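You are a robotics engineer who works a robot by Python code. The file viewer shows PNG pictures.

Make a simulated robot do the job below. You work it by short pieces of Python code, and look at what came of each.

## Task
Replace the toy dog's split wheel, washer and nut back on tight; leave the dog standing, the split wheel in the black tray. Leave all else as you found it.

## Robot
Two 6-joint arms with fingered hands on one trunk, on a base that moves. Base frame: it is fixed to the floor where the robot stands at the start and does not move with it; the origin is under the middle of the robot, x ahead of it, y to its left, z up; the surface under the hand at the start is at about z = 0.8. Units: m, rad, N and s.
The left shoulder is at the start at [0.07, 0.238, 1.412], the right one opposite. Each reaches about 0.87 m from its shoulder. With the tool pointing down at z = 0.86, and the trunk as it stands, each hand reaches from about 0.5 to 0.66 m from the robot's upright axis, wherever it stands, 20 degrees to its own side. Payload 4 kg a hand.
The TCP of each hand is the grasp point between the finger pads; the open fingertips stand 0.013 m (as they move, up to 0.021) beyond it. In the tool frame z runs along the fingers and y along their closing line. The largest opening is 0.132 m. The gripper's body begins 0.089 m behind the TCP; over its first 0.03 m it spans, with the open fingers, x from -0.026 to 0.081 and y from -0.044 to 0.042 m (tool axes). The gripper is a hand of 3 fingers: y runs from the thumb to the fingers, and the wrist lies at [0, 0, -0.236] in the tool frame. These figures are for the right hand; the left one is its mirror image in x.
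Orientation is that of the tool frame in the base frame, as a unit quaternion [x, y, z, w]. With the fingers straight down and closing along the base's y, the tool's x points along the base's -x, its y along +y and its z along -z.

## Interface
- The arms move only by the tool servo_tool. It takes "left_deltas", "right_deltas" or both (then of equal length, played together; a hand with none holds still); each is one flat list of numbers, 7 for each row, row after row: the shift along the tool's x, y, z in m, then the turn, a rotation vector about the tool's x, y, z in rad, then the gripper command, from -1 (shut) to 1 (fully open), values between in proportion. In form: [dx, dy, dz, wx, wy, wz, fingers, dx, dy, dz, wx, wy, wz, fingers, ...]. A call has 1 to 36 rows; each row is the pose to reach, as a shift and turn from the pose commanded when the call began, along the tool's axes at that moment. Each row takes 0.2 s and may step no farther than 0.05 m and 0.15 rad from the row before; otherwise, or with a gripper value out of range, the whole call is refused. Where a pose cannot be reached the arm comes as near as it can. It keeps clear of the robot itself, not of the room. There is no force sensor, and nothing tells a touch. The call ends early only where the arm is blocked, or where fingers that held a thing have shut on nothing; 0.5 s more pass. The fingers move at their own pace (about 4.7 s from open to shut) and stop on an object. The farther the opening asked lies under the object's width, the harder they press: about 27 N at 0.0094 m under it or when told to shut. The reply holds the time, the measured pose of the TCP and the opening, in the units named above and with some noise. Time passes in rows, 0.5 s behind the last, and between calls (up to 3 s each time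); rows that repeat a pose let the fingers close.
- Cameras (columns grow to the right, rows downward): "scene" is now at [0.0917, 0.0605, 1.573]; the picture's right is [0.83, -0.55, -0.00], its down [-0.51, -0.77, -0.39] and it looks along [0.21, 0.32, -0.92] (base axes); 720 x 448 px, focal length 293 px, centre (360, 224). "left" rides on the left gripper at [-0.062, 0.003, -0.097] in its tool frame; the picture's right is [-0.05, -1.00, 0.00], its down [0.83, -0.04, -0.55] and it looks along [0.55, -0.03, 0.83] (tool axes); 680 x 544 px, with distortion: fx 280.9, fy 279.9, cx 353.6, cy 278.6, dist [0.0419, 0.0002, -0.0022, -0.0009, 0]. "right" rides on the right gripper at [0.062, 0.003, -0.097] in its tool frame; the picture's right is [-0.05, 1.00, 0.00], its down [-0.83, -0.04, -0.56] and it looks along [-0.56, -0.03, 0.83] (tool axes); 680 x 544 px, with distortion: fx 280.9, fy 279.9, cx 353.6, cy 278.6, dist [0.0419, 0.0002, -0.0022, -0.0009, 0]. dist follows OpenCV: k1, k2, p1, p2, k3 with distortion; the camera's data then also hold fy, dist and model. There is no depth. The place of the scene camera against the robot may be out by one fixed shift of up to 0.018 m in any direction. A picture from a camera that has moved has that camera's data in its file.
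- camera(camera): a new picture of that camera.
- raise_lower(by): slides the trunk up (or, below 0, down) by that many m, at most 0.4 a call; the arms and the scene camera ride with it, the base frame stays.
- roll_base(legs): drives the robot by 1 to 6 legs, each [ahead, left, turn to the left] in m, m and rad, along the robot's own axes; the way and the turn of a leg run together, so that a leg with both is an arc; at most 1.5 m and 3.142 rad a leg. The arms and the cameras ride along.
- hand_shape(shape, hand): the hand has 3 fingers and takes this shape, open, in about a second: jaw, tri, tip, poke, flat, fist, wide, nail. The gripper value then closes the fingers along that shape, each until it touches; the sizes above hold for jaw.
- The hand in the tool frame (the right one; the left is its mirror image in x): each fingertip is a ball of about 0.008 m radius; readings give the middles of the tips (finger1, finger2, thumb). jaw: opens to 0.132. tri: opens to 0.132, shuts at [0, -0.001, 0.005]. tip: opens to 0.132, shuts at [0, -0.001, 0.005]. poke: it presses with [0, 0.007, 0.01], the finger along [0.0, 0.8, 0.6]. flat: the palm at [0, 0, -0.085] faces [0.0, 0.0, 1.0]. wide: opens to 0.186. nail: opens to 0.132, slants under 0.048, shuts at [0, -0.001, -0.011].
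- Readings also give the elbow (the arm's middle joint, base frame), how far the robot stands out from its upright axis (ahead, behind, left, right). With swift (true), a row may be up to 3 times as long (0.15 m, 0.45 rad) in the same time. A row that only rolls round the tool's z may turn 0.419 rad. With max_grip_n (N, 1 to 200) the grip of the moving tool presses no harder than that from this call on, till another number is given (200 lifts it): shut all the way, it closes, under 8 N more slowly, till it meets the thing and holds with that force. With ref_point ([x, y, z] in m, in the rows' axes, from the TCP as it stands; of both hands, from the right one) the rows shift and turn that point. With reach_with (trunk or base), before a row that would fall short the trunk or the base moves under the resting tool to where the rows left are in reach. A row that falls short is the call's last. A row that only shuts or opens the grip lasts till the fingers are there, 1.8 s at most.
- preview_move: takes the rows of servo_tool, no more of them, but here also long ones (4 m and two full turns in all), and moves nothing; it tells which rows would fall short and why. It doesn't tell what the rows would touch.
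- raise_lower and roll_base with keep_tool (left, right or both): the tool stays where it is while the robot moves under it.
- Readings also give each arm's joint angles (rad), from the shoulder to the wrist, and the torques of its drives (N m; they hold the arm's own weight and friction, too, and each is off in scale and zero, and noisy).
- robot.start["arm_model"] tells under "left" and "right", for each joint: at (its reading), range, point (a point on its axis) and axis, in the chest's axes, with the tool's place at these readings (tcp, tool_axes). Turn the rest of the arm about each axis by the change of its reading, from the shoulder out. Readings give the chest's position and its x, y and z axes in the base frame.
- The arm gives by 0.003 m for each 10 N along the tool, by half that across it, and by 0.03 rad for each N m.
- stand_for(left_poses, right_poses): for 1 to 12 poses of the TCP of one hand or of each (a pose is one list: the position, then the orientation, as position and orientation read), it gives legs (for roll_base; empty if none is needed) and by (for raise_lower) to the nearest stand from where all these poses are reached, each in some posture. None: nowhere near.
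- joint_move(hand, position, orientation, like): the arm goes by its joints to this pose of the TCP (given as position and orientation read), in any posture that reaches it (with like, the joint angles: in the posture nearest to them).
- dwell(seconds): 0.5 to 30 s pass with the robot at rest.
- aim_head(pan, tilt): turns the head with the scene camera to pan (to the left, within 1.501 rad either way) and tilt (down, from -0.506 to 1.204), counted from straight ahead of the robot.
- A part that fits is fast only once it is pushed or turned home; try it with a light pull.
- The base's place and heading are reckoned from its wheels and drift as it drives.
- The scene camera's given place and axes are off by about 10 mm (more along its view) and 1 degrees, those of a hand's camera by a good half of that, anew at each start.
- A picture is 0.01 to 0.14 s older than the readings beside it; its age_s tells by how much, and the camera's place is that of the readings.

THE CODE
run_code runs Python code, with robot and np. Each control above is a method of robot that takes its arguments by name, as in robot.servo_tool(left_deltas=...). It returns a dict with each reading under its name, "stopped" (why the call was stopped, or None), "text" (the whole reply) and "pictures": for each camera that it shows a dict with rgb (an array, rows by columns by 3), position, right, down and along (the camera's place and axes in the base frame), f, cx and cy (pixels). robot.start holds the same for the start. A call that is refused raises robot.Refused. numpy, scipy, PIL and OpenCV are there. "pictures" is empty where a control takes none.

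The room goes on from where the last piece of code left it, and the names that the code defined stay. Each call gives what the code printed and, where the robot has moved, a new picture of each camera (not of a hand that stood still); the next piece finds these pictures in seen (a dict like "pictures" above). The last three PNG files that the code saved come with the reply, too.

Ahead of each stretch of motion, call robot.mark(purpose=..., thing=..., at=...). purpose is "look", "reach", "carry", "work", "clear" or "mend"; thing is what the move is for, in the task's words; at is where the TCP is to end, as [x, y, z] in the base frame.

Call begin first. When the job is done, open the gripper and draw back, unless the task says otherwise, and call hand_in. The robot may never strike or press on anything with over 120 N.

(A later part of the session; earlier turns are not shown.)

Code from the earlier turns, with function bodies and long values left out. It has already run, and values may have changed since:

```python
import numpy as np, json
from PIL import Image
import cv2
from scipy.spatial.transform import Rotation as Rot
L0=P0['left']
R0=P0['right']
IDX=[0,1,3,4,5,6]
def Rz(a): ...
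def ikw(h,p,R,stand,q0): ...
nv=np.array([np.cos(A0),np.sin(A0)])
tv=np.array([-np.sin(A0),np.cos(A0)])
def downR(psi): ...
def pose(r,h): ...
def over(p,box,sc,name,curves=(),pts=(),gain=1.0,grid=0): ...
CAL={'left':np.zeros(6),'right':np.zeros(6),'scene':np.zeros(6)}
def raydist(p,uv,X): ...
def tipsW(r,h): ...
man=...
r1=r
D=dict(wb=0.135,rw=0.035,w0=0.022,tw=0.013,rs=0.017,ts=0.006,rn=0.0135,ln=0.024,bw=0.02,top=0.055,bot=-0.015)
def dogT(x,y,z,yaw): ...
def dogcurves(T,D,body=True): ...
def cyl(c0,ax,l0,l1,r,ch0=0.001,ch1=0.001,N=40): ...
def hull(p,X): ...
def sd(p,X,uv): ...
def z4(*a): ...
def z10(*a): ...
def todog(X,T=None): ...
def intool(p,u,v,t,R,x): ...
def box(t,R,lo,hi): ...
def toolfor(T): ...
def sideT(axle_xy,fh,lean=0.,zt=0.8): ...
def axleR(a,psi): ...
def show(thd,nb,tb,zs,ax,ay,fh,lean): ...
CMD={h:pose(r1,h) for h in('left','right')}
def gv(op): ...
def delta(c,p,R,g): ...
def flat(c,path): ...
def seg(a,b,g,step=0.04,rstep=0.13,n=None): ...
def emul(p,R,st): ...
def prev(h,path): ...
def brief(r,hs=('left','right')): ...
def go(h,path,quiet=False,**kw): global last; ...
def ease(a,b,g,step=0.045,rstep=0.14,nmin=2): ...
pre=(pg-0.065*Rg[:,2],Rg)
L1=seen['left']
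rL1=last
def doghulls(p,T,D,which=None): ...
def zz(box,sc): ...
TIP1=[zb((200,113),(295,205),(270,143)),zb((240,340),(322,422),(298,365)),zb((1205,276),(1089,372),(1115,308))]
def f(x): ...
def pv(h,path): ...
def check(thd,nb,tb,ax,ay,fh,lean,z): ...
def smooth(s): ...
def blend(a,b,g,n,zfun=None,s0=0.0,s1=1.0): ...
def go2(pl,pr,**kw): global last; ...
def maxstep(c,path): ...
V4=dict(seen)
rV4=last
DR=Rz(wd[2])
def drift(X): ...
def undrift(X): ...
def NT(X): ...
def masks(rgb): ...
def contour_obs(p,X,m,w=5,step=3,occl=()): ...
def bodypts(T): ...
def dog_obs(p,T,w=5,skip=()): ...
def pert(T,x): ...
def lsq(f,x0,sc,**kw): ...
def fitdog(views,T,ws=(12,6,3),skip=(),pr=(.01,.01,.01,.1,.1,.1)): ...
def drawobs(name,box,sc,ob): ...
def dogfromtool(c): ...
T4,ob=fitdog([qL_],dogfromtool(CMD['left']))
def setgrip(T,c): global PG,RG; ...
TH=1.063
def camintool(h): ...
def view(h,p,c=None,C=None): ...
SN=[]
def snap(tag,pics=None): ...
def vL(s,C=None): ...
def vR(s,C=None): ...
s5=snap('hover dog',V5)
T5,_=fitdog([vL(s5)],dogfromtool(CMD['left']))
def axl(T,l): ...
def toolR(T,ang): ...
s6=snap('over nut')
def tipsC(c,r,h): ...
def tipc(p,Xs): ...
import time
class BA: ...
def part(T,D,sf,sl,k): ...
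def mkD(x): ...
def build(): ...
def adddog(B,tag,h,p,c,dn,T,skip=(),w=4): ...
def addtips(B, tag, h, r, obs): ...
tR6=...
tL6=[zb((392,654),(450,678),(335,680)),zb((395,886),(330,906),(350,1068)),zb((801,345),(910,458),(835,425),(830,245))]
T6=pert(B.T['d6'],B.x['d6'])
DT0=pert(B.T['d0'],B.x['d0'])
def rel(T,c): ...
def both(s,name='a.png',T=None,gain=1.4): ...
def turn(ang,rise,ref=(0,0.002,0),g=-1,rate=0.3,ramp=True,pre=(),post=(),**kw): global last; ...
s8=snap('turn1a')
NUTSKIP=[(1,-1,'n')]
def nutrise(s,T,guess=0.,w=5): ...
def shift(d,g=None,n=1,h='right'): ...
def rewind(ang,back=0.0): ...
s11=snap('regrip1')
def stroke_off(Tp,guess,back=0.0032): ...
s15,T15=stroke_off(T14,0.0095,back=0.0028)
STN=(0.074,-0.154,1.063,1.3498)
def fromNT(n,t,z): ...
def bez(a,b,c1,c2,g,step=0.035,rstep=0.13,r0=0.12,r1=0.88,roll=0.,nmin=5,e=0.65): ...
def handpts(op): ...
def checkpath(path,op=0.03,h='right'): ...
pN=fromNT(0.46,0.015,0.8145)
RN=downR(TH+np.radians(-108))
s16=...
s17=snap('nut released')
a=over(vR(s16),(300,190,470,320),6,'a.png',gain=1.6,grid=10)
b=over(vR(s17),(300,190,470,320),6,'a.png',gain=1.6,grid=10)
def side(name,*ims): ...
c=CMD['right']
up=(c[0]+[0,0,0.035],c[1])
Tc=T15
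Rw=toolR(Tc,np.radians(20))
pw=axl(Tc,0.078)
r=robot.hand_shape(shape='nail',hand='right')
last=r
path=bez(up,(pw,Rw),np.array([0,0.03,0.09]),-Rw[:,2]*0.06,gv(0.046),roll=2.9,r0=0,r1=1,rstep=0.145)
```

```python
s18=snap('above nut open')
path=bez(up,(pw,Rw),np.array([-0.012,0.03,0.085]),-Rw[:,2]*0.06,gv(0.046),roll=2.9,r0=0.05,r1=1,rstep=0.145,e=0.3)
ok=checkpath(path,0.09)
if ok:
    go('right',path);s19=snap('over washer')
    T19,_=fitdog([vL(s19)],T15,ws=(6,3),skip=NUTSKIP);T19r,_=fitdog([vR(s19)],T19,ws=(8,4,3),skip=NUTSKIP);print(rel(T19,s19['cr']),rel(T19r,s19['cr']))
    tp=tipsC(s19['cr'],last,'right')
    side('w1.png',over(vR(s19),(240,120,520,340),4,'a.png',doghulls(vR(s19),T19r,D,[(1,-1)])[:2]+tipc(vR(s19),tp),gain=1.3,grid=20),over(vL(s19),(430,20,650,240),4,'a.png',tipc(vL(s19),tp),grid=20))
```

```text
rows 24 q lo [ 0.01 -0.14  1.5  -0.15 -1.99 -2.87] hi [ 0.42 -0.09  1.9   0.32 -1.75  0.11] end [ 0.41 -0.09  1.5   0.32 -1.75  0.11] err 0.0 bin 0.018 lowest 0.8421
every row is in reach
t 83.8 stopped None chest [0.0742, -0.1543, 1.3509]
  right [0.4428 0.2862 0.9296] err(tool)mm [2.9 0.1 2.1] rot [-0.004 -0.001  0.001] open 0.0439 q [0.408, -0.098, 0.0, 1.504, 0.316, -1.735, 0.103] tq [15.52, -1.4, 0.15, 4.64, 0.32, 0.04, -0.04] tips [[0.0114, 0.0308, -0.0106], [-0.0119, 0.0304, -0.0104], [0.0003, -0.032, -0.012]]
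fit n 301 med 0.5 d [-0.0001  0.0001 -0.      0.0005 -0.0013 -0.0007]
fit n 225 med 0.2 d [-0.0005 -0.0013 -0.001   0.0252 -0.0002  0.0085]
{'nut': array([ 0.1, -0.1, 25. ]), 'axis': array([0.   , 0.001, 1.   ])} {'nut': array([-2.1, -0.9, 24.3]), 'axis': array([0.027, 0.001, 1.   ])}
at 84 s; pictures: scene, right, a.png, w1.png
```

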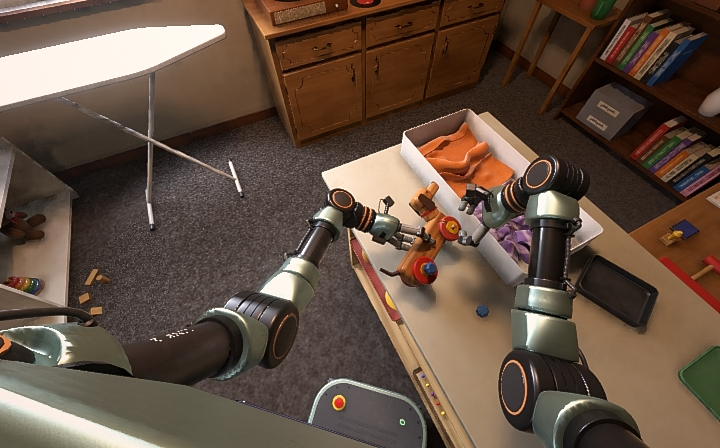

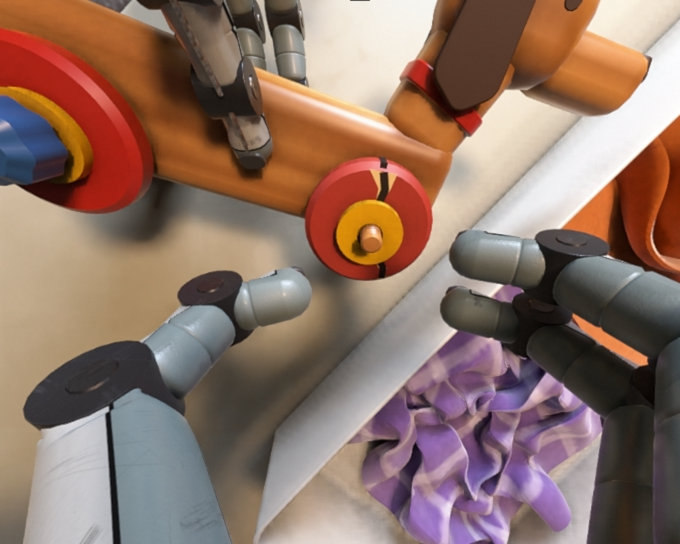

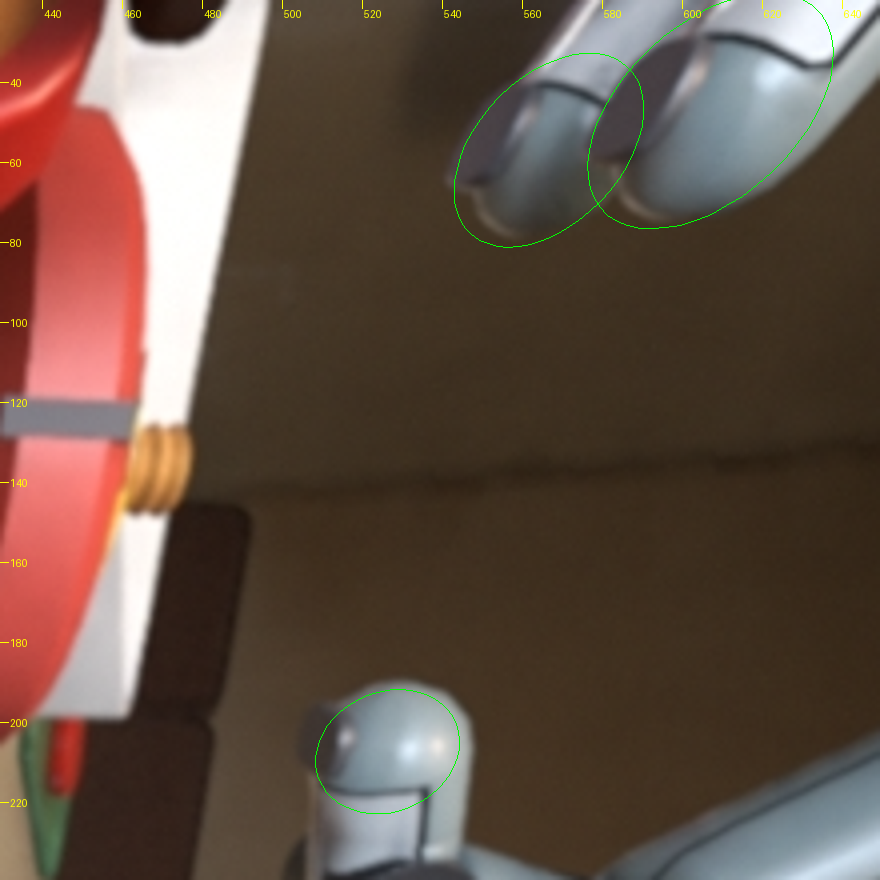

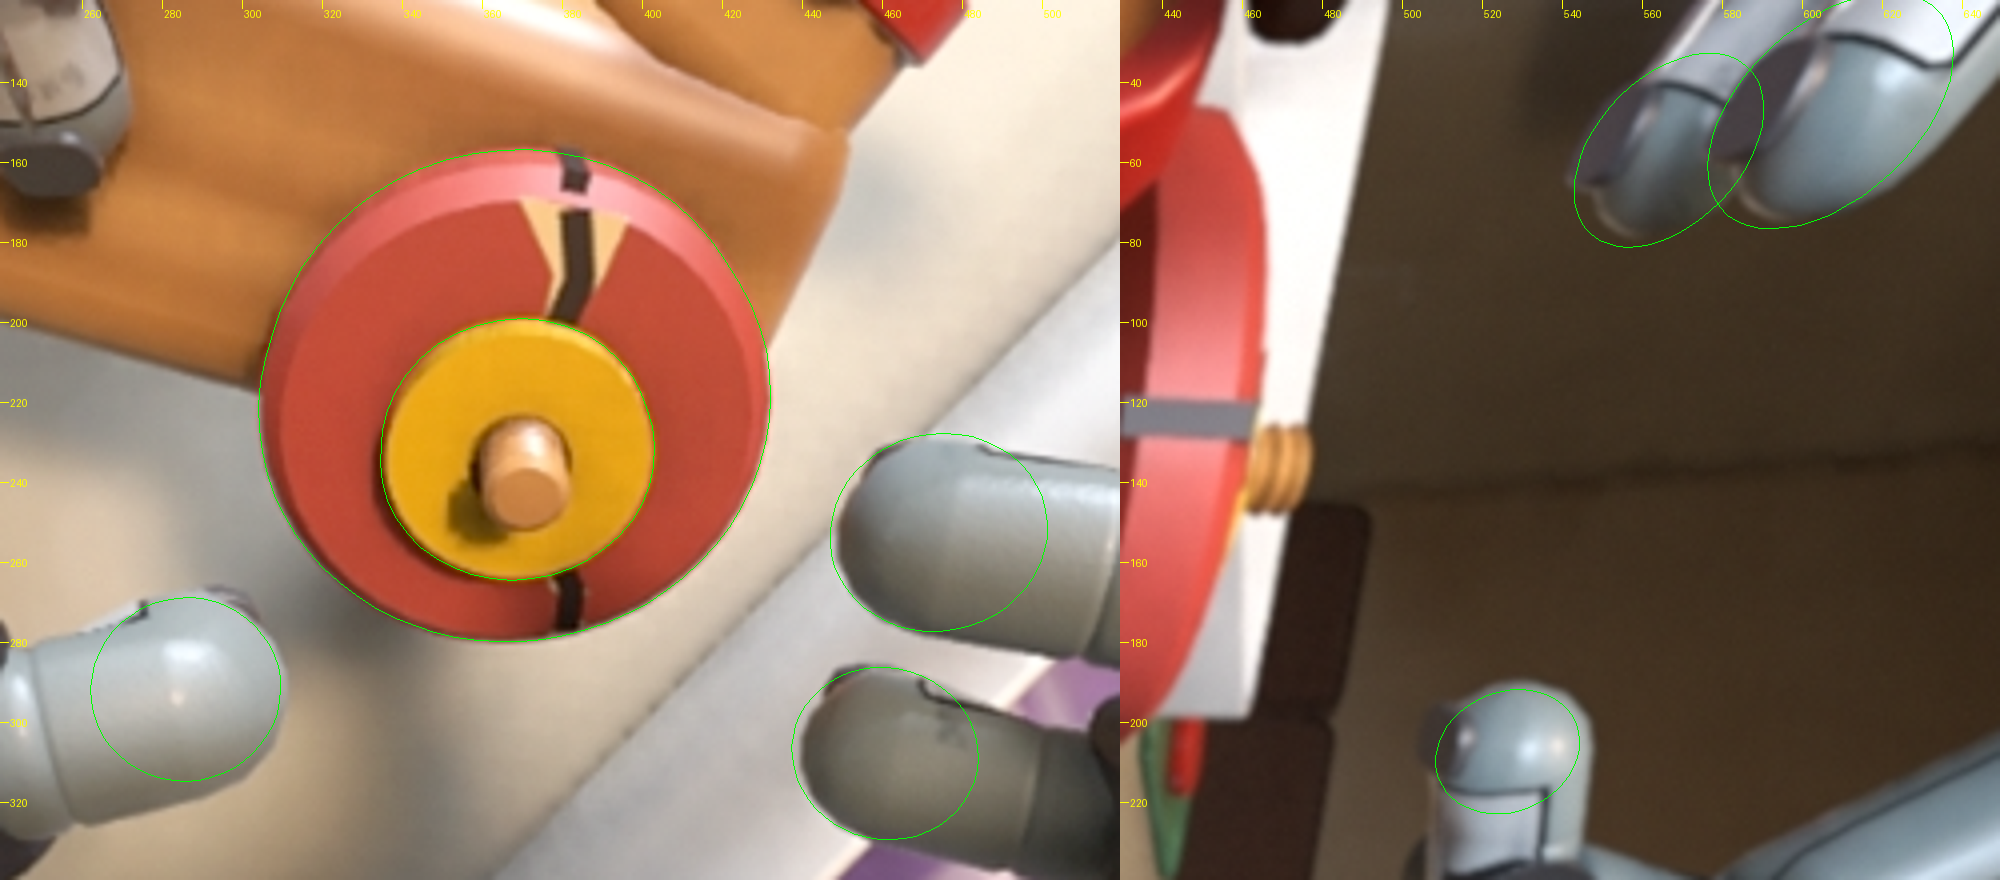

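```python
def dog_obs(p,T,w=5,skip=()):
    M=masks(p['rgb']);out=[];c=todog(p['position'],T)
    lmid={'w':0.030,'s':0.04,'n':0.052}
    for sf in(1,-1):
        for sl in(1,-1):
            for k in ('wsn' if c[1]*sl>0.06 else 'wn'):
                if (sf,sl,k) in skip: continue
                X=part(T,D,sf,sl,k)
                if ((X-p['position'])@p['along']).min()<0.02: continue
                l=sl*lmid[k];oc=[]
                if (c[1]*sl)<0.024: oc.append(bodypts(T))
                for sl2 in(1,-1):
                    for k2 in 'wsn':
                        l2=sl2*lmid[k2]
                        if (sf,sl2,k2) not in skip and (sl2,k2)!=(sl,k) and (l2-l)*(c[1]-l2)>0: oc.append(part(T,D,sf,sl2,k2))
                oc=[Y for Y in oc if ((Y-p['position'])@p['along']).min()>0.005]
                uv=contour_obs(p,X,M[k],w,occl=oc)
                if len(uv)>2: out.append(((sf,sl,k),uv))
    return out
keys=['wb','rw','w0','tw','rn','ln','cw','cn','rs','ts']
def meas(s,h):
    # mean of command, TCP reading and camera reading
    c=s['c'+h[0]];a=pose(s['r'],h);t,Rc_=camintool(h);p=s[h];Rb=np.stack([p['right'],p['down'],p['along']],1)@Rc_.T
    R=Rot.from_matrix([c[1],a[1],Rb]).mean().as_matrix();return (0.2*c[0]+0.4*a[0]+0.4*(p['position']-R@t),R)
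t0=time.time();B=build()
adddog(B,'0','left',L0,pose(r1,'left'),'d0',DT0);adddog(B,'1','left',L1,pre,'d0',DT0)
for h in('left','right'):
    adddog(B,'4',h,V4[h],pose(rV4,h),'d4',T4)
    adddog(B,'5',h,s5[h],meas(s5,h),'d5',T5)
    adddog(B,'6',h,s6[h],meas(s6,h),'d6',T6)
    for tag,s_ in(('8',s8),('11',s11),('15',s15),('19',s19)): adddog(B,tag,h,s_[h],meas(s_,h),'dw',T19,skip=NUTSKIP)
addtips(B,'0','left',robot.start,[('left',L0,pose(r1,'left'),None,man['left'])]);addtips(B,'1','left',rL1,[('left',L1,pre,None,TIP1)])
addtips(B,'0','right',robot.start,[('right',R0,pose(r1,'right'),None,man['right'])])
addtips(B,'6','right',s6['r'],[('right',s6['right'],meas(s6,'right'),None,tR6),('left',s6['left'],meas(s6,'left'),meas(s6,'right'),tL6)])
B.solve(4);print(time.time()-t0)
for k in B.x:
    if k[0]!='t': print(k,B.x[k],B.sig[k])
```

```text
fit n 189 med 0.52 d [ 0.0006 -0.0008 -0.0046  0.0017 -0.0236  0.0031]
fit n 231 med 0.32 d [ 0.0012 -0.     -0.0015  0.0027  0.0093  0.0021]
fit n 287 med 0.46 d [-0.0013 -0.0003 -0.0034  0.0071 -0.0002 -0.0021]
fit n 334 med 0.51 d [ 0.001  -0.0001 -0.0025  0.0013 -0.0005 -0.0014]
fit n 327 med 0.51 d [ 0.0009  0.0005 -0.0001 -0.0015  0.0026 -0.0041]
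fit n 282 med 0.52 d [ 0.0009 -0.0007  0.0008 -0.     -0.0074 -0.0024]
fit n 286 med 0.43 d [ 0.0005 -0.0004  0.     -0.0005 -0.0062  0.001 ]
fit n 298 med 0.5 d [ 0.0003 -0.0004  0.001  -0.0012  0.002  -0.0001]
fit n 300 med 0.51 d [ 0.0005 -0.0001  0.0009 -0.0013  0.0009  0.    ]
fit n 143 med 0.26 d [-0.0022  0.0018 -0.0025  0.0077 -0.006   0.0029]
fit n 134 med 0.22 d [ 0.0006  0.0014 -0.0023  0.0129 -0.0047  0.0006]
fit n 197 med 0.21 d [ 0.0006  0.0007  0.0006  0.0047 -0.0004 -0.0011]
fit n 199 med 0.16 d [-0.0004 -0.0002  0.0017  0.0276 -0.0047  0.0057]
fit n 142 med 0.19 d [ 0.0001 -0.0005  0.0003 -0.     -0.0112  0.0101]
fit n 172 med 0.21 d [ 0.0009 -0.0006  0.0013  0.0003 -0.0044 -0.0021]
fit n 240 med 0.19 d [-0.0004 -0.0002  0.0009  0.0277 -0.0006  0.0066]
[('0left', 183, 0.22), ('1left', 225, 0.14), ('4left', 281, 0.25), ('5left', 328, 0.27), ('6left', 321, 0.25), ('8left', 276, 0.28), ('11left', 280, 0.26), ('15left', 292, 0.25), ('19left', 294, 0.25), ('4right', 137, 0.11), ('5right', 128, 0.17), ('6right', 191, 0.13), ('8right', 193, 0.11), ('11right', 136, 0.2), ('15right', 166, 0.15), ('19right', 234, 0.09), ('t0left', 9, 0.3), ('t1left', 9, 0.23), ('t0right', 9, 0.31), ('t6right', 11, 0.34), ('t6rightx', 10, 0.34)]
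15.331689834594727
left [-0.      0.0001 -0.0088 -0.0007 -0.0143 -0.0073] [0.0006 0.0006 0.0007 0.0038 0.0026 0.0022]
right [-0.0084  0.0013  0.0081 -0.0035  0.0057  0.0044] [0.0005 0.0005 0.0007 0.0024 0.0028 0.0034]
D [0.1357 0.0322 0.0236 0.0146 0.0135 0.0183 0.0033 0.0038 0.0163 0.0066] [0.0005 0.0002 0.0002 0.0002 0.0001 0.0004 0.0001 0.0002 0.0002 0.0003]
bias [-0.6257 -0.1846] [0.1797 0.1882]
d0 [-0.0002 -0.0001 -0.0009  0.0027  0.     -0.    ] [0.0007 0.0007 0.0009 0.0052 0.0055 0.0032]
v0left [-0.0004 -0.0002 -0.0004  0.0014 -0.0003 -0.0013] [0.0007 0.0007 0.0007 0.0027 0.0027 0.0023]
v1left [ 0.0004 -0.0003  0.0003 -0.0001  0.0005  0.001 ] [0.0007 0.0007 0.0007 0.0029 0.0029 0.0024]
d4 [-0.0012  0.     -0.0026  0.0071 -0.0039  0.0004] [0.0007 0.0007 0.0008 0.0042 0.0046 0.0031]
v4left [-0.0005  0.0006 -0.0001 -0.0005 -0.0003 -0.0014] [0.0007 0.0006 0.0006 0.0028 0.0026 0.0026]
d5 [ 0.0008  0.0001 -0.0023  0.0046 -0.0028 -0.0009] [0.0007 0.0008 0.0008 0.0043 0.0046 0.0033]
v5left [ 0.      0.0003  0.0003 -0.0009  0.0003  0.0004] [0.0006 0.0007 0.0007 0.0028 0.0026 0.0028]
d6 [ 0.0007  0.0001  0.0003  0.002   0.0005 -0.0033] [0.0006 0.0007 0.0007 0.004  0.0045 0.003 ]
v6left [-0.0002 -0.0003  0.     -0.0002  0.001   0.0006] [0.0006 0.0006 0.0006 0.0027 0.0025 0.0026]
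dw [ 0.0003 -0.0004  0.0009  0.0014 -0.003   0.0012] [0.0004 0.0005 0.0005 0.0027 0.0039 0.002 ]
v8left [ 0.0005  0.0003  0.     -0.0006  0.0019 -0.002 ] [0.0003 0.0004 0.0004 0.0023 0.002  0.0017]
v11left [-0.0001  0.     -0.0005  0.0005  0.0017  0.0008] [0.0003 0.0003 0.0004 0.0023 0.002  0.0017]
v15left [-0.0001  0.      0.0005 -0.0009 -0.003   0.0003] [0.0003 0.0003 0.0004 0.0022 0.002  0.0017]
v19left [ 0.0001 -0.0003  0.0003 -0.0005 -0.0017  0.0006] [0.0003 0.0003 0.0004 0.0022 0.002  0.0017]
v4right [-0.0004  0.0005 -0.0003 -0.0005 -0.0002 -0.0003] [0.0006 0.0006 0.0007 0.0027 0.0025 0.0026]
v5right [-0.0002 -0.0002 -0.0003 -0.0004 -0.0005  0.    ] [0.0007 0.0006 0.0007 0.0027 0.0026 0.0026]
v6right [-0.0002  0.0001  0.0003 -0.0005 -0.0003 -0.001 ] [0.0006 0.0006 0.0006 0.0027 0.0025 0.0025]
v8right [-0.0004  0.0003 -0.0002 -0.0003 -0.0011  0.0025] [0.0005 0.0004 0.0004 0.0026 0.0028 0.0017]
v11right [-0.0004 -0.0003  0.0003  0.0011  0.0022  0.0015] [0.0004 0.0004 0.0004 0.0026 0.0024 0.0019]
v15right [ 0.0001  0.0002 -0.     -0.0015 -0.0007 -0.001 ] [0.0005 0.0004 0.0004 0.0025 0.0025 0.0018]
v19right [ 0.0004  0.0006 -0.0002  0.0001  0.0003 -0.0013] [0.0005 0.0005 0.0004 0.0026 0.0028 0.0017]
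at 84 s; pictures: none, as the robot has not moved
```

```python
CAL['left']=B.x['left'].copy();CAL['right']=B.x['right'].copy();D.update(zip(keys,map(float,B.x['D'])));BAsave=B
TD=pert(B.T['dw'],B.x['dw']);DT0=pert(B.T['d0'],B.x['d0'])
FIX=(.01,.01,.01,.0005,.0005,.0005)
def relp(T,c,l): return (axl(T,l)-c[0])@c[1]
def locR(s,skip):
    T,_=fitdog([vR(s)],TD,ws=(8,4,3),skip=skip,pr=FIX);return T
T19r=locR(s19,NUTSKIP)
LF=D['w0']+D['tw']
print(relp(T19r,s19['cr'],LF),relp(TD,pert(meas(s19,'right'),B.x['v19right']),LF),relp(TD,s19['cr'],LF))
for tag,s_ in(('8',s8),('11',s11),('15',s15),('19',s19)):
    print(tag,'true-cmd in dog axes',((pert(meas(s_,'right'),B.x['v'+tag+'right'])[0]-s_['cr'][0])@TD[1]*1000).round(1))
```

```text
fit n 257 med 0.21 d [-0.0005 -0.0009 -0.0024  0.0001  0.0011  0.0002]
[-0.0013 -0.0006  0.0386] [-0.0013 -0.0005  0.0387] [0.0009 0.0007 0.0395]
8 true-cmd in dog axes [0.1 1.1 0.4]
11 true-cmd in dog axes [-0.5  1.2  2.1]
15 true-cmd in dog axes [-0.1  0.7  1.5]
19 true-cmd in dog axes [0.2 0.7 2.5]
at 84 s; pictures: none, as the robot has not moved
```

```python
OFF=TD[1]@np.array([0,0.001,0.0018])
Rw=toolR(TD,np.radians(20));pw=axl(TD,LF)+0.0018*Rw[:,2]-0.0010*Rw[:,1]-OFF
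robot.mark(purpose="reach",thing="washer",at=[float(v) for v in pw])
go('right',ease(CMD['right'],(pw,Rw),gv(0.046),nmin=5),quiet=True);brief(last)
s20=snap('at washer');T20r=locR(s20,NUTSKIP);print(relp(T20r,s20['cr'],LF))
def pics(s,T=None,name=None,parts=2,extra=()):
    name=name or 'v%d.png'%len(SN)
    a=over(vR(s),(250,160,510,360),4,'/tmp/a.png',(doghulls(vR(s),T,D,[(1,-1)])[:parts] if T else [])+list(extra),gain=1.3,grid=20)
    b=over(vL(s),(390,30,600,230),4,'/tmp/a.png',list(extra),grid=20);side(name,a,b)
pics(s20,T20r)
```

```text
t 85.3 stopped None chest [0.0741, -0.1542, 1.3509]
  left [0.3612 0.2853 0.8717] err(tool)mm [-1.4  0.2 -1.1] rot [ 0.002  0.001 -0.002] open 0.0354 q [0.356, -0.117, 0.0, 1.004, 1.073, -1.374, 1.25] tq [12.54, -5.12, -0.86, 6.08, 1.85, -0.41, -0.35] tips [[-0.0113, 0.0264, 0.005], [0.0124, 0.0267, 0.0046], [0.0003, -0.0232, 0.0025]]
  right [0.434  0.2975 0.8934] err(tool)mm [1.3 1.1 0.7] rot [-0.003 -0.003  0.005] open 0.0439 q [0.403, -0.124, 0.0, 1.386, 0.284, -1.618, 0.068] tq [14.6, -0.98, 0.11, 4.73, 0.59, 0.1, -0.07] tips [[0.0114, 0.0308, -0.0106], [-0.0119, 0.0304, -0.0104], [0.0003, -0.032, -0.012]]
fit n 219 med 0.14 d [-0.0006 -0.0017 -0.0019  0.     -0.0001  0.0069]
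[ 0.      0.0006 -0.002 ]
at 85 s; pictures: scene, right, a.png, v18.png
```

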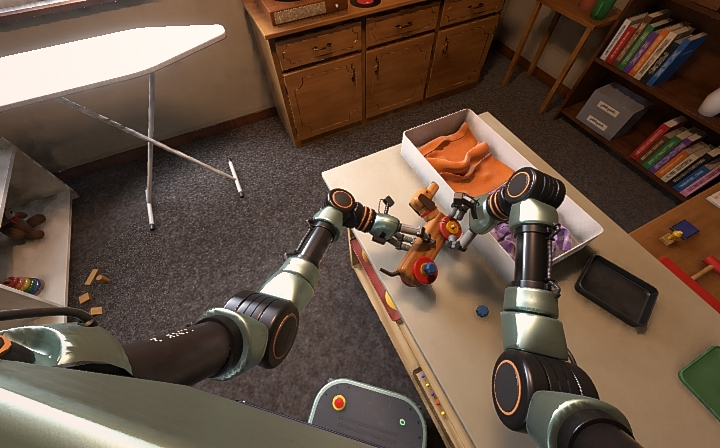

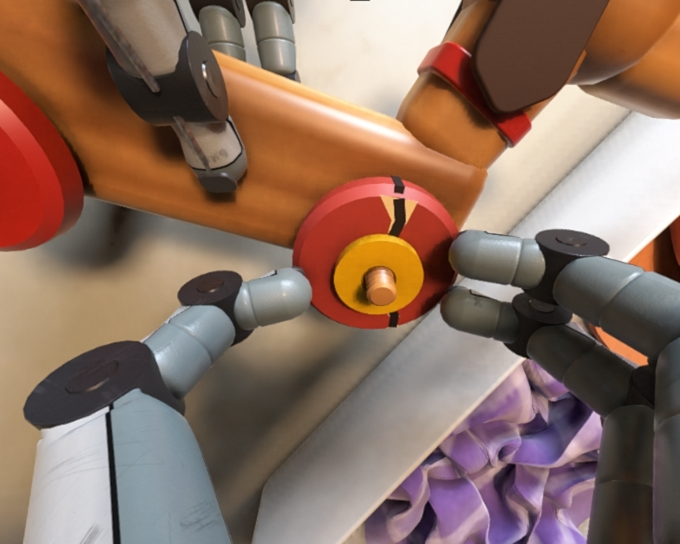

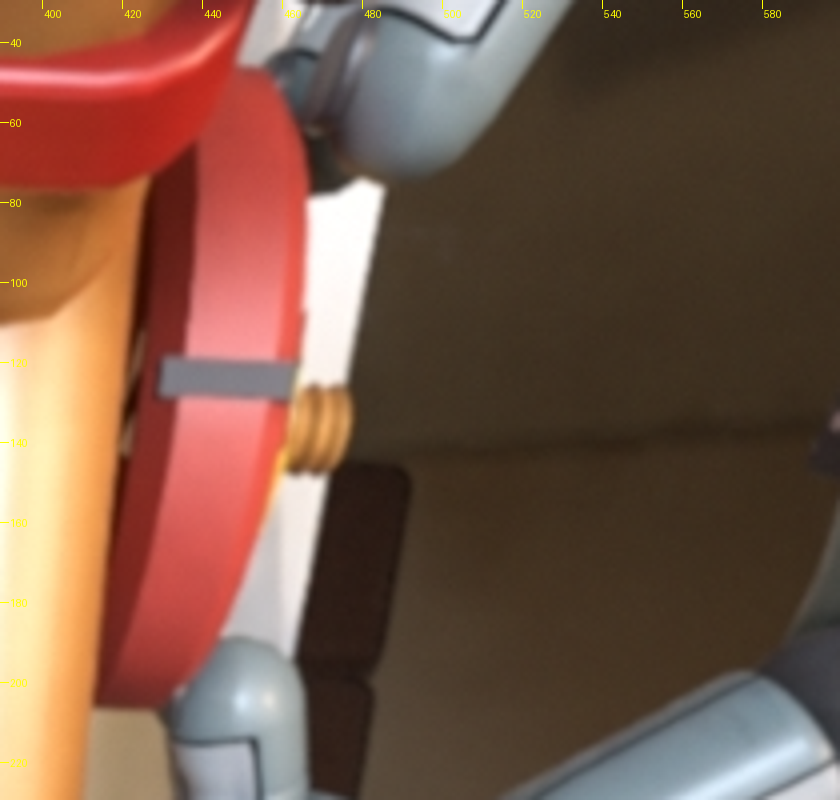

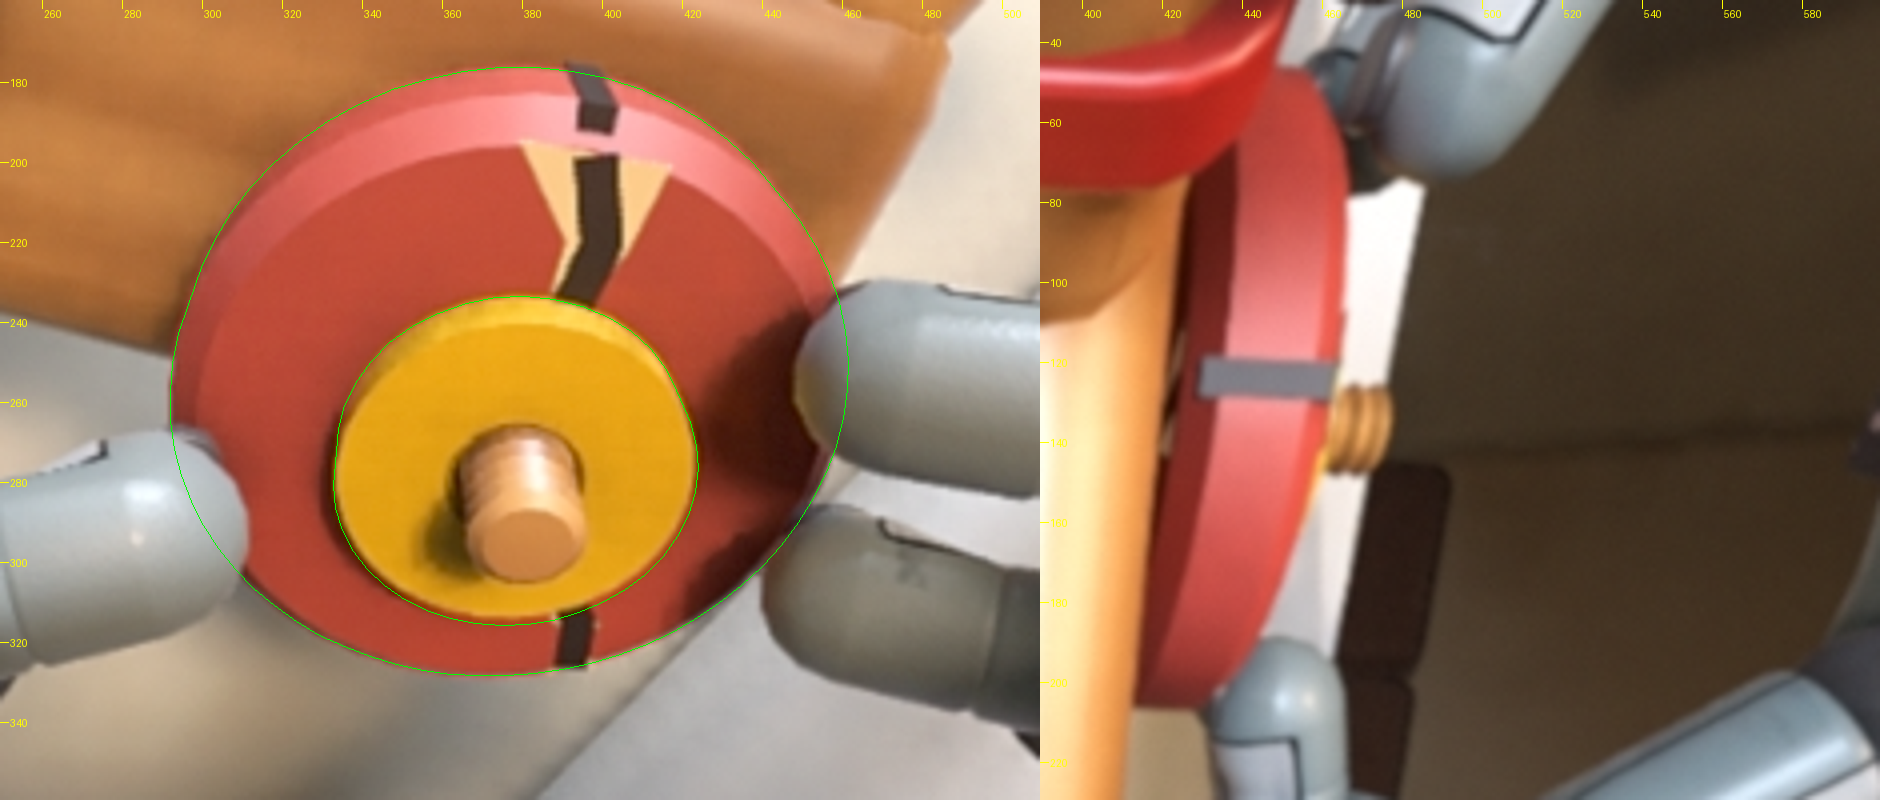

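```python
import os
_over=over
def pics(s,T=None,name=None,parts=2,extra=(),boxR=(250,160,510,360),boxL=(390,30,600,230),sc=4):
    name=name or 'v%d.png'%len(SN)
    a=over(vR(s),boxR,sc,'tmp.bmp',(doghulls(vR(s),T,D,[(1,-1)])[:parts] if T else [])+list(extra),gain=1.3,grid=20)
    b=over(vL(s),boxL,sc,'tmp.bmp',list(extra),grid=20);side(name,a,b)
go('right',shift([0,0,0],-1),quiet=True,max_grip_n=5);brief(last)
s21=snap('washer gripped');pics(s21)
```

```text
t 87.0 stopped None chest [0.0742, -0.1542, 1.3509]
  left [0.361  0.2851 0.8717] err(tool)mm [-1.2  0.2 -1.2] rot [0.002 0.003 0.   ] open 0.0354 q [0.356, -0.117, 0.0, 1.004, 1.073, -1.374, 1.25] tq [12.69, -4.95, -0.68, 6.54, 1.94, -0.09, -0.47] tips [[-0.0113, 0.0264, 0.005], [0.0124, 0.0267, 0.0046], [0.0003, -0.0232, 0.0025]]
  right [0.4335 0.298  0.8936] err(tool)mm [2.  1.3 0.8] rot [-0.003 -0.003  0.005] open 0.0218 q [0.403, -0.122, 0.0, 1.388, 0.286, -1.618, 0.068] tq [13.75, -1.4, 0.16, 4.27, 0.61, -0.28, -0.03] tips [[0.0113, 0.0175, -0.0106], [-0.0122, 0.0187, -0.0109], [0.0001, -0.0223, -0.0114]]
at 87 s; pictures: scene, right, v19.png
```

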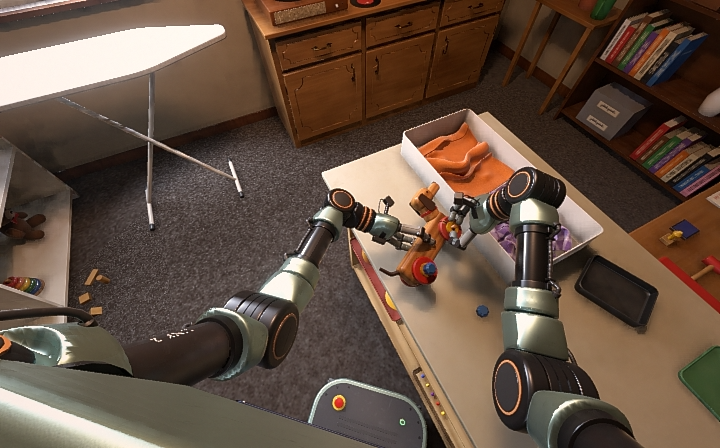

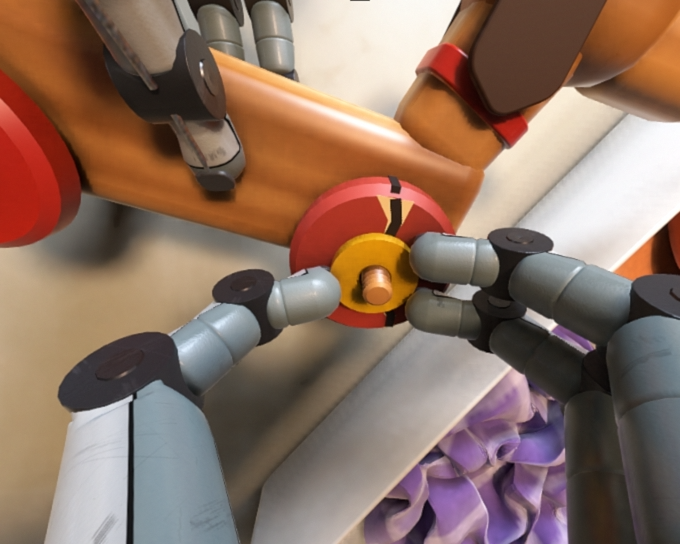

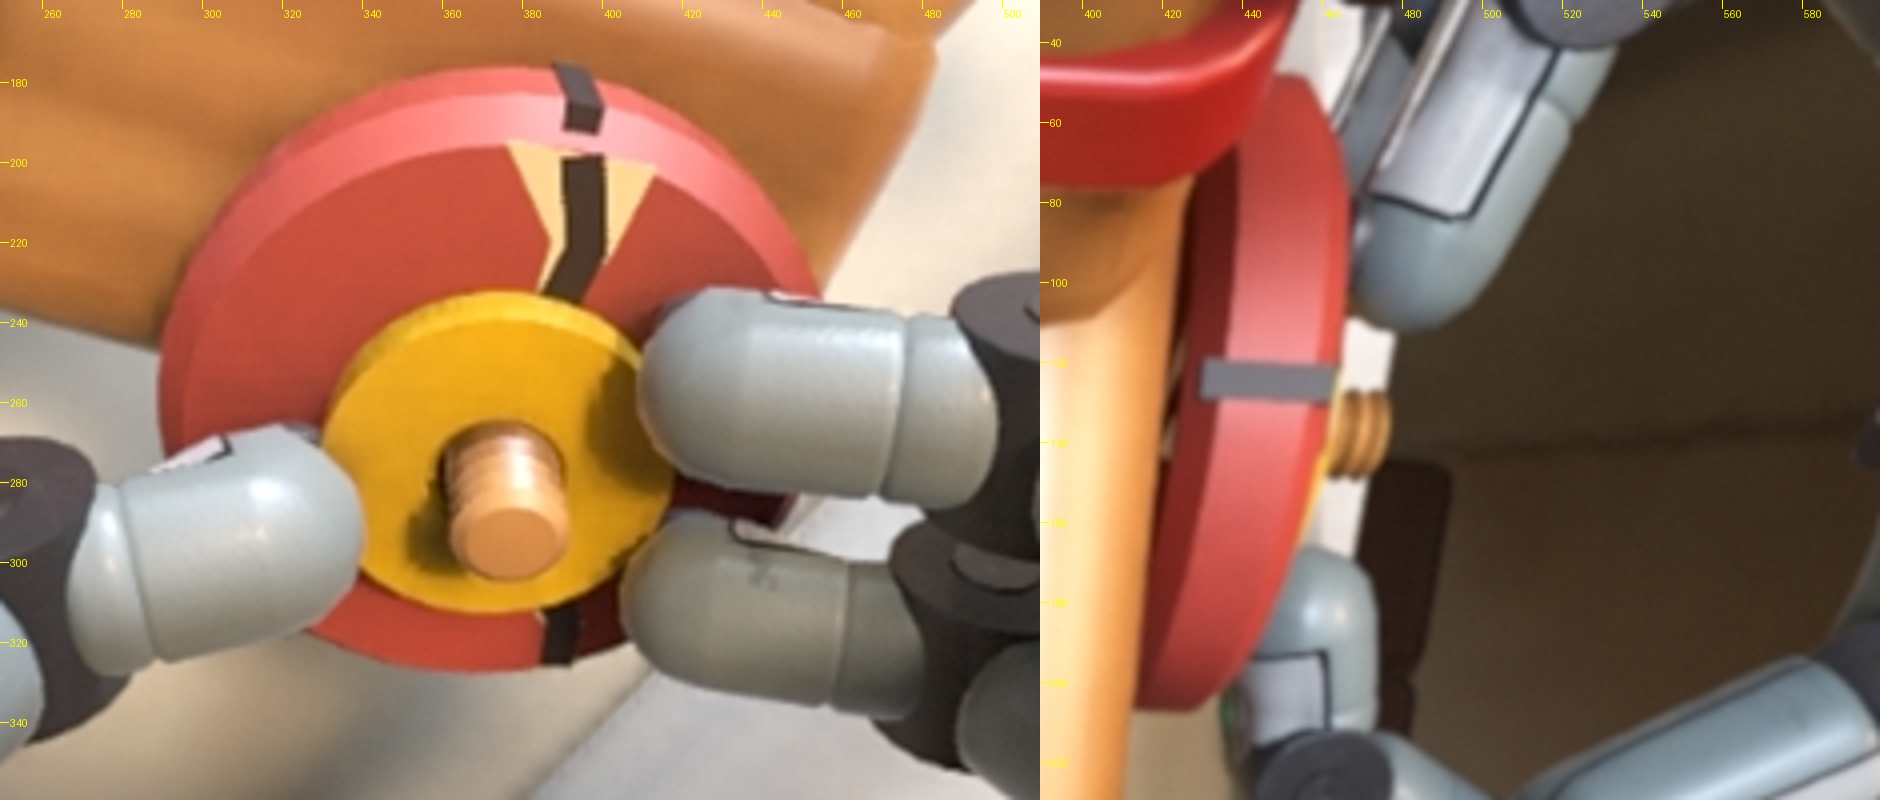

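```python
pW=fromNT(0.585,-0.085,0.8)
robot.mark(purpose="carry",thing="washer",at=[float(v) for v in pW])
c=CMD['right'];path=[(c[0]+c[1]@np.array(d),c[1],-1) for d in([0.0003,0.0012,-0.0005],[0.0003,0.0015,-0.003],[0.0003,0.0015,-0.007],[0.0003,0.0015,-0.012],[0.0003,0.0015,-0.018],[0.0003,0.0015,-0.023])]
go('right',path,quiet=True);brief(last)
s22=snap('washer lifted');pics(s22)
```

```text
t 88.5 stopped None chest [0.0742, -0.1544, 1.3509]
  left [0.3612 0.2852 0.8718] err(tool)mm [-1.4  0.1 -1.1] rot [ 0.001  0.002 -0.001] open 0.0354 q [0.356, -0.117, 0.0, 1.002, 1.075, -1.374, 1.25] tq [12.5, -5.0, -0.84, 6.27, 1.94, -0.25, -0.4] tips [[-0.0113, 0.0264, 0.005], [0.0124, 0.0267, 0.0046], [0.0003, -0.0232, 0.0025]]
  right [0.4394 0.2903 0.9146] err(tool)mm [ 2.  -0.8  0.7] rot [-0.005 -0.002  0.005] open 0.021 q [0.405, -0.105, 0.0, 1.457, 0.304, -1.686, 0.087] tq [15.08, -0.85, 0.03, 4.3, 0.53, 0.07, -0.03] tips [[0.0113, 0.0175, -0.0106], [-0.0122, 0.0187, -0.0109], [0.0001, -0.0223, -0.0114]]
at 89 s; pictures: scene, right, v20.png
```

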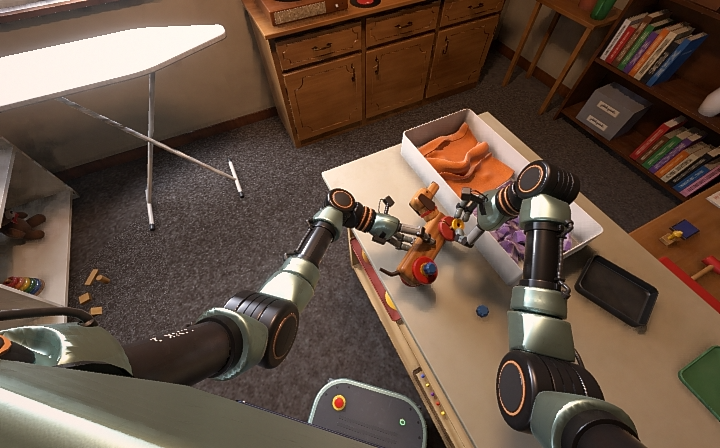

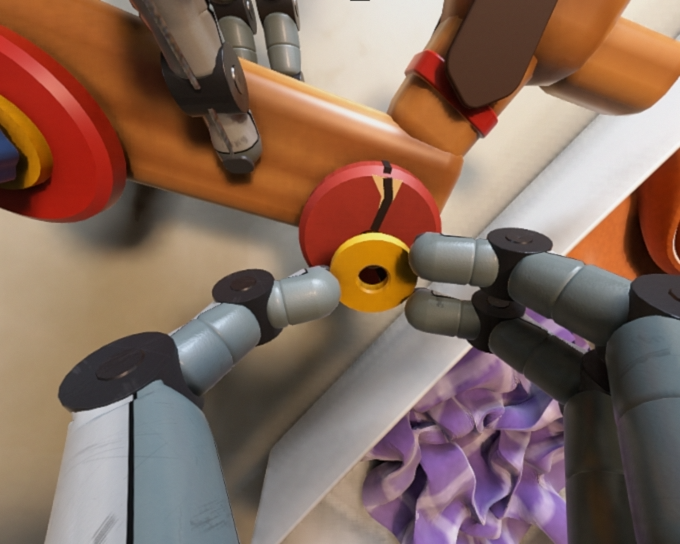

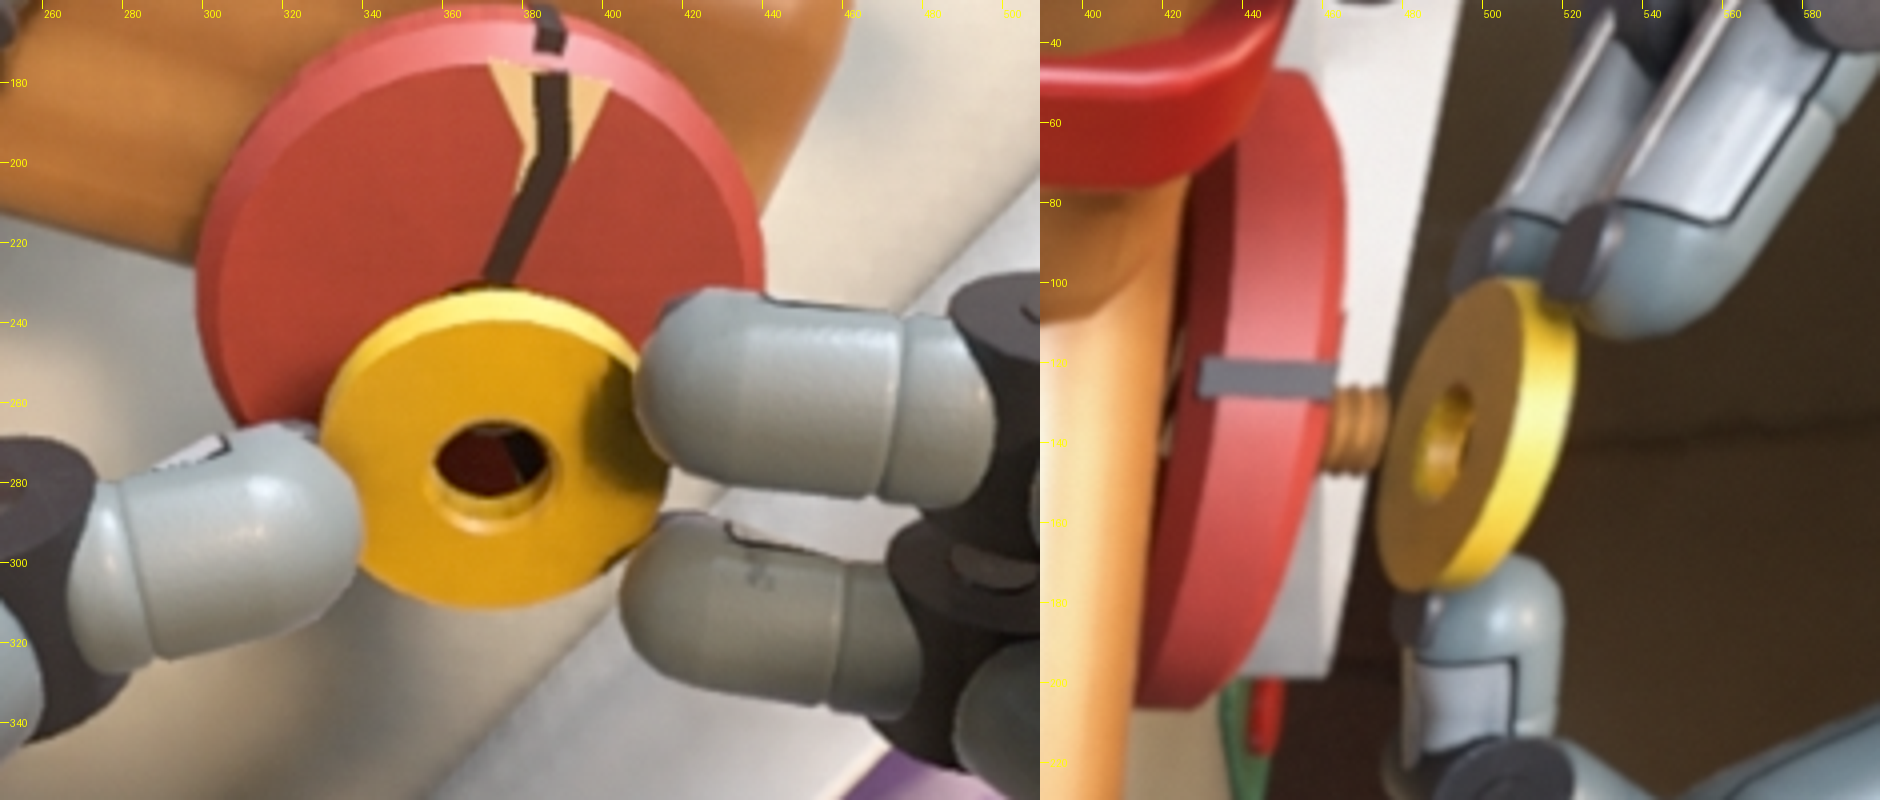

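```python
def disc(c,ax,k):
    # c = middle of the lower face, ax = up
    if k=='s': return cyl(c,ax,0,D['ts'],D['rs'],.0005,.0005)
    if k=='w': return cyl(c,ax,0,D['tw'],D['rw'],D['cw'],D['cw'],N=64)
    if k=='n': return cyl(c,ax,0,D['ln'],D['rn'],.002,D['cn'])
def ymask(rgb):
    hsv=cv2.cvtColor(cv2.GaussianBlur(rgb,(3,3),0.6),cv2.COLOR_RGB2HSV).astype(float);H,S,V=hsv[...,0]*2,hsv[...,1]/255,hsv[...,2]
    return ((H>31)&(H<60)&(S>0.5)&(V>85)).astype(float)
def fitdisc(views,c,R,k,ws=(10,5,3),tilt=0.1,pos=(.01,.01,.01)):
    x=np.zeros(5)
    def X(x): return c+R@x[:3],-(R@Rot.from_rotvec([x[3],x[4],0]).as_matrix())[:,2]
    for w in ws:
        ob=[(p,contour_obs(p,disc(*X(x),k),ymask(p['rgb']) if k=='s' else masks(p['rgb'])[k],w,step=2)) for p in views]
        s=lsq(lambda x:np.concatenate([sd(p,disc(*X(x),k),uv)+0.3 for p,uv in ob if len(uv)]+[x/np.r_[pos,tilt,tilt]]),x,[.003]*3+[.03]*2,loss='cauchy',f_scale=max(w/4,0.8));x=s.xx
    print('disc n',[len(uv) for p,uv in ob],'med',np.median(abs(s.fun)).round(2),'d',x.round(4))
    return X(x)
c=CMD['right'];cw,aw=fitdisc([vR(s22)],c[0]-0.001*c[1][:,2],c[1],'s');print((cw-c[0])@c[1],aw@c[1])
cw2,aw2=fitdisc([vL(s22)],c[0]+OFF-0.001*c[1][:,2],c[1],'s');print((cw2-c[0]-OFF)@c[1],aw2@c[1])
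print('lowest in tool',((disc(cw,aw,'s')-c[0])@c[1])[:,2].max(),((disc(cw2,aw2,'s')-c[0]-OFF)@c[1])[:,2].max())
pW=fromNT(0.51,-0.085,0.8015);RW=downR(TH+np.radians(78))
path=bez(c,(pW,RW),-c[1][:,2]*0.02+np.array([0.01,-0.06,0]),np.array([0,0.01,0.11]),-1,step=0.035,e=0.85,r0=0.05)
ok=checkpath(path,0.04);print([NT(p).round(3) for p,R,g in path])
```

```text
disc n [82] med 0.1 d [-0.0001 -0.0011  0.0011 -0.002   0.0224]
[-0.0001 -0.0011  0.0001] [-0.0224 -0.002  -0.9997]
disc n [75] med 0.17 d [-0.0031 -0.0025 -0.0005 -0.021   0.0153]
[-0.0031 -0.0025 -0.0015] [-0.0153 -0.021  -0.9997]
lowest in tool 0.0004919625505512221 -0.0011362987564838996
rows 14 q lo [-0.15 -0.1   1.48  0.25 -1.91  0.09] hi [ 0.4   0.28  1.96  0.35 -1.67  0.3 ] end [-0.15  0.26  1.83  0.25 -1.67  0.28] err 0.0 bin 0.011 lowest 0.7875
every row is in reach
[array([0.487, 0.19 , 0.916]), array([0.488, 0.175, 0.919]), array([0.489, 0.154, 0.92 ]), array([0.492, 0.128, 0.92 ]), array([0.494, 0.098, 0.918]), array([0.497, 0.065, 0.913]), array([0.5  , 0.033, 0.906]), array([0.503, 0.001, 0.895]), array([ 0.506, -0.029,  0.88 ]), array([ 0.508, -0.053,  0.863]), array([ 0.509, -0.07 ,  0.843]), array([ 0.51 , -0.08 ,  0.824]), array([ 0.51 , -0.084,  0.809]), array([ 0.51 , -0.085,  0.802])]
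at 89 s; pictures: scene
```

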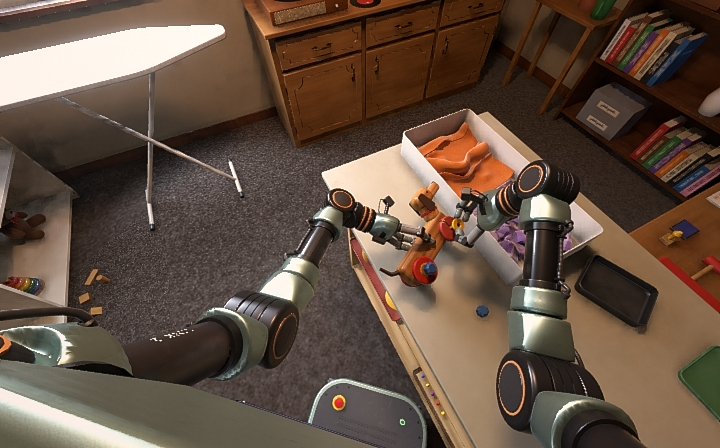

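```python
NV=np.r_[DR[:2,:2]@nv,0];TV=np.r_[DR[:2,:2]@tv,0];UP=np.array([0,0,1.])
pW=fromNT(0.51,-0.085,0.8012)
path=bez(c,(pW,RW),0.02*UP-0.06*TV-0.015*NV,0.11*UP+0.01*TV-0.015*NV,-1,step=0.035,e=0.9,r0=0.05)
if checkpath(path,0.04):
    go('right',path);s23=snap('washer down')
    robot.mark(purpose="clear",thing="washer",at=[float(v) for v in pW+0.04*UP])
    go('right',shift([0,0,0],gv(0.04)));s24=snap('washer released');WPOSE=CMD['right']
    for s_ in(s23,s24):
        cw,aw=fitdisc([vR(s_)],WPOSE[0],WPOSE[1],'s');print((cw-WPOSE[0])@WPOSE[1],aw@WPOSE[1])
    side('w2.png',over(vR(s23),(280,200,480,340),5,'tmp.bmp',gain=1.4,grid=10),over(vR(s24),(280,200,480,340),5,'tmp.bmp',gain=1.4,grid=10))
```

```text
rows 14 q lo [-0.15 -0.1   1.48  0.23 -1.92  0.09] hi [ 0.4   0.27  1.98  0.32 -1.67  0.29] end [-0.15  0.26  1.83  0.25 -1.67  0.27] err 0.0 bin 0.014 lowest 0.7872
every row is in reach
t 91.8 stopped None chest [0.0737, -0.1546, 1.351]
  right [0.5188 0.0189 0.8014] err(tool)mm [ 2.1  0.1 -0.2] rot [-0. -0.  0.] open 0.021 q [-0.15, 0.248, 0.0, 1.82, 0.244, -1.663, 0.271] tq [5.13, 2.15, 0.02, 4.47, -0.01, -0.01, -0.02] tips [[0.0113, 0.0175, -0.0106], [-0.0122, 0.0187, -0.0109], [0.0001, -0.0223, -0.0114]]
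t 93.1 stopped None chest [0.0737, -0.1546, 1.351]
  right [0.5186 0.0189 0.8016] err(tool)mm [ 2.3  0.  -0.4] rot [-0.003 -0.001  0.   ] open 0.0384 q [-0.15, 0.248, 0.0, 1.822, 0.244, -1.663, 0.271] tq [6.01, 2.68, 0.07, 4.19, -0.02, -0.02, -0.05] tips [[0.0115, 0.0282, -0.0109], [-0.0121, 0.0281, -0.0112], [-0.0001, -0.029, -0.012]]
disc n [87] med 0.12 d [-0.0004 -0.0011  0.0005 -0.0056  0.0097]
[-0.0004 -0.0011  0.0005] [-0.0097 -0.0056 -0.9999]
disc n [92] med 0.1 d [-0.0003 -0.0016  0.0022 -0.0028  0.014 ]
[-0.0003 -0.0016  0.0022] [-0.014  -0.0028 -0.9999]
at 93 s; pictures: scene, right, w2.png
```

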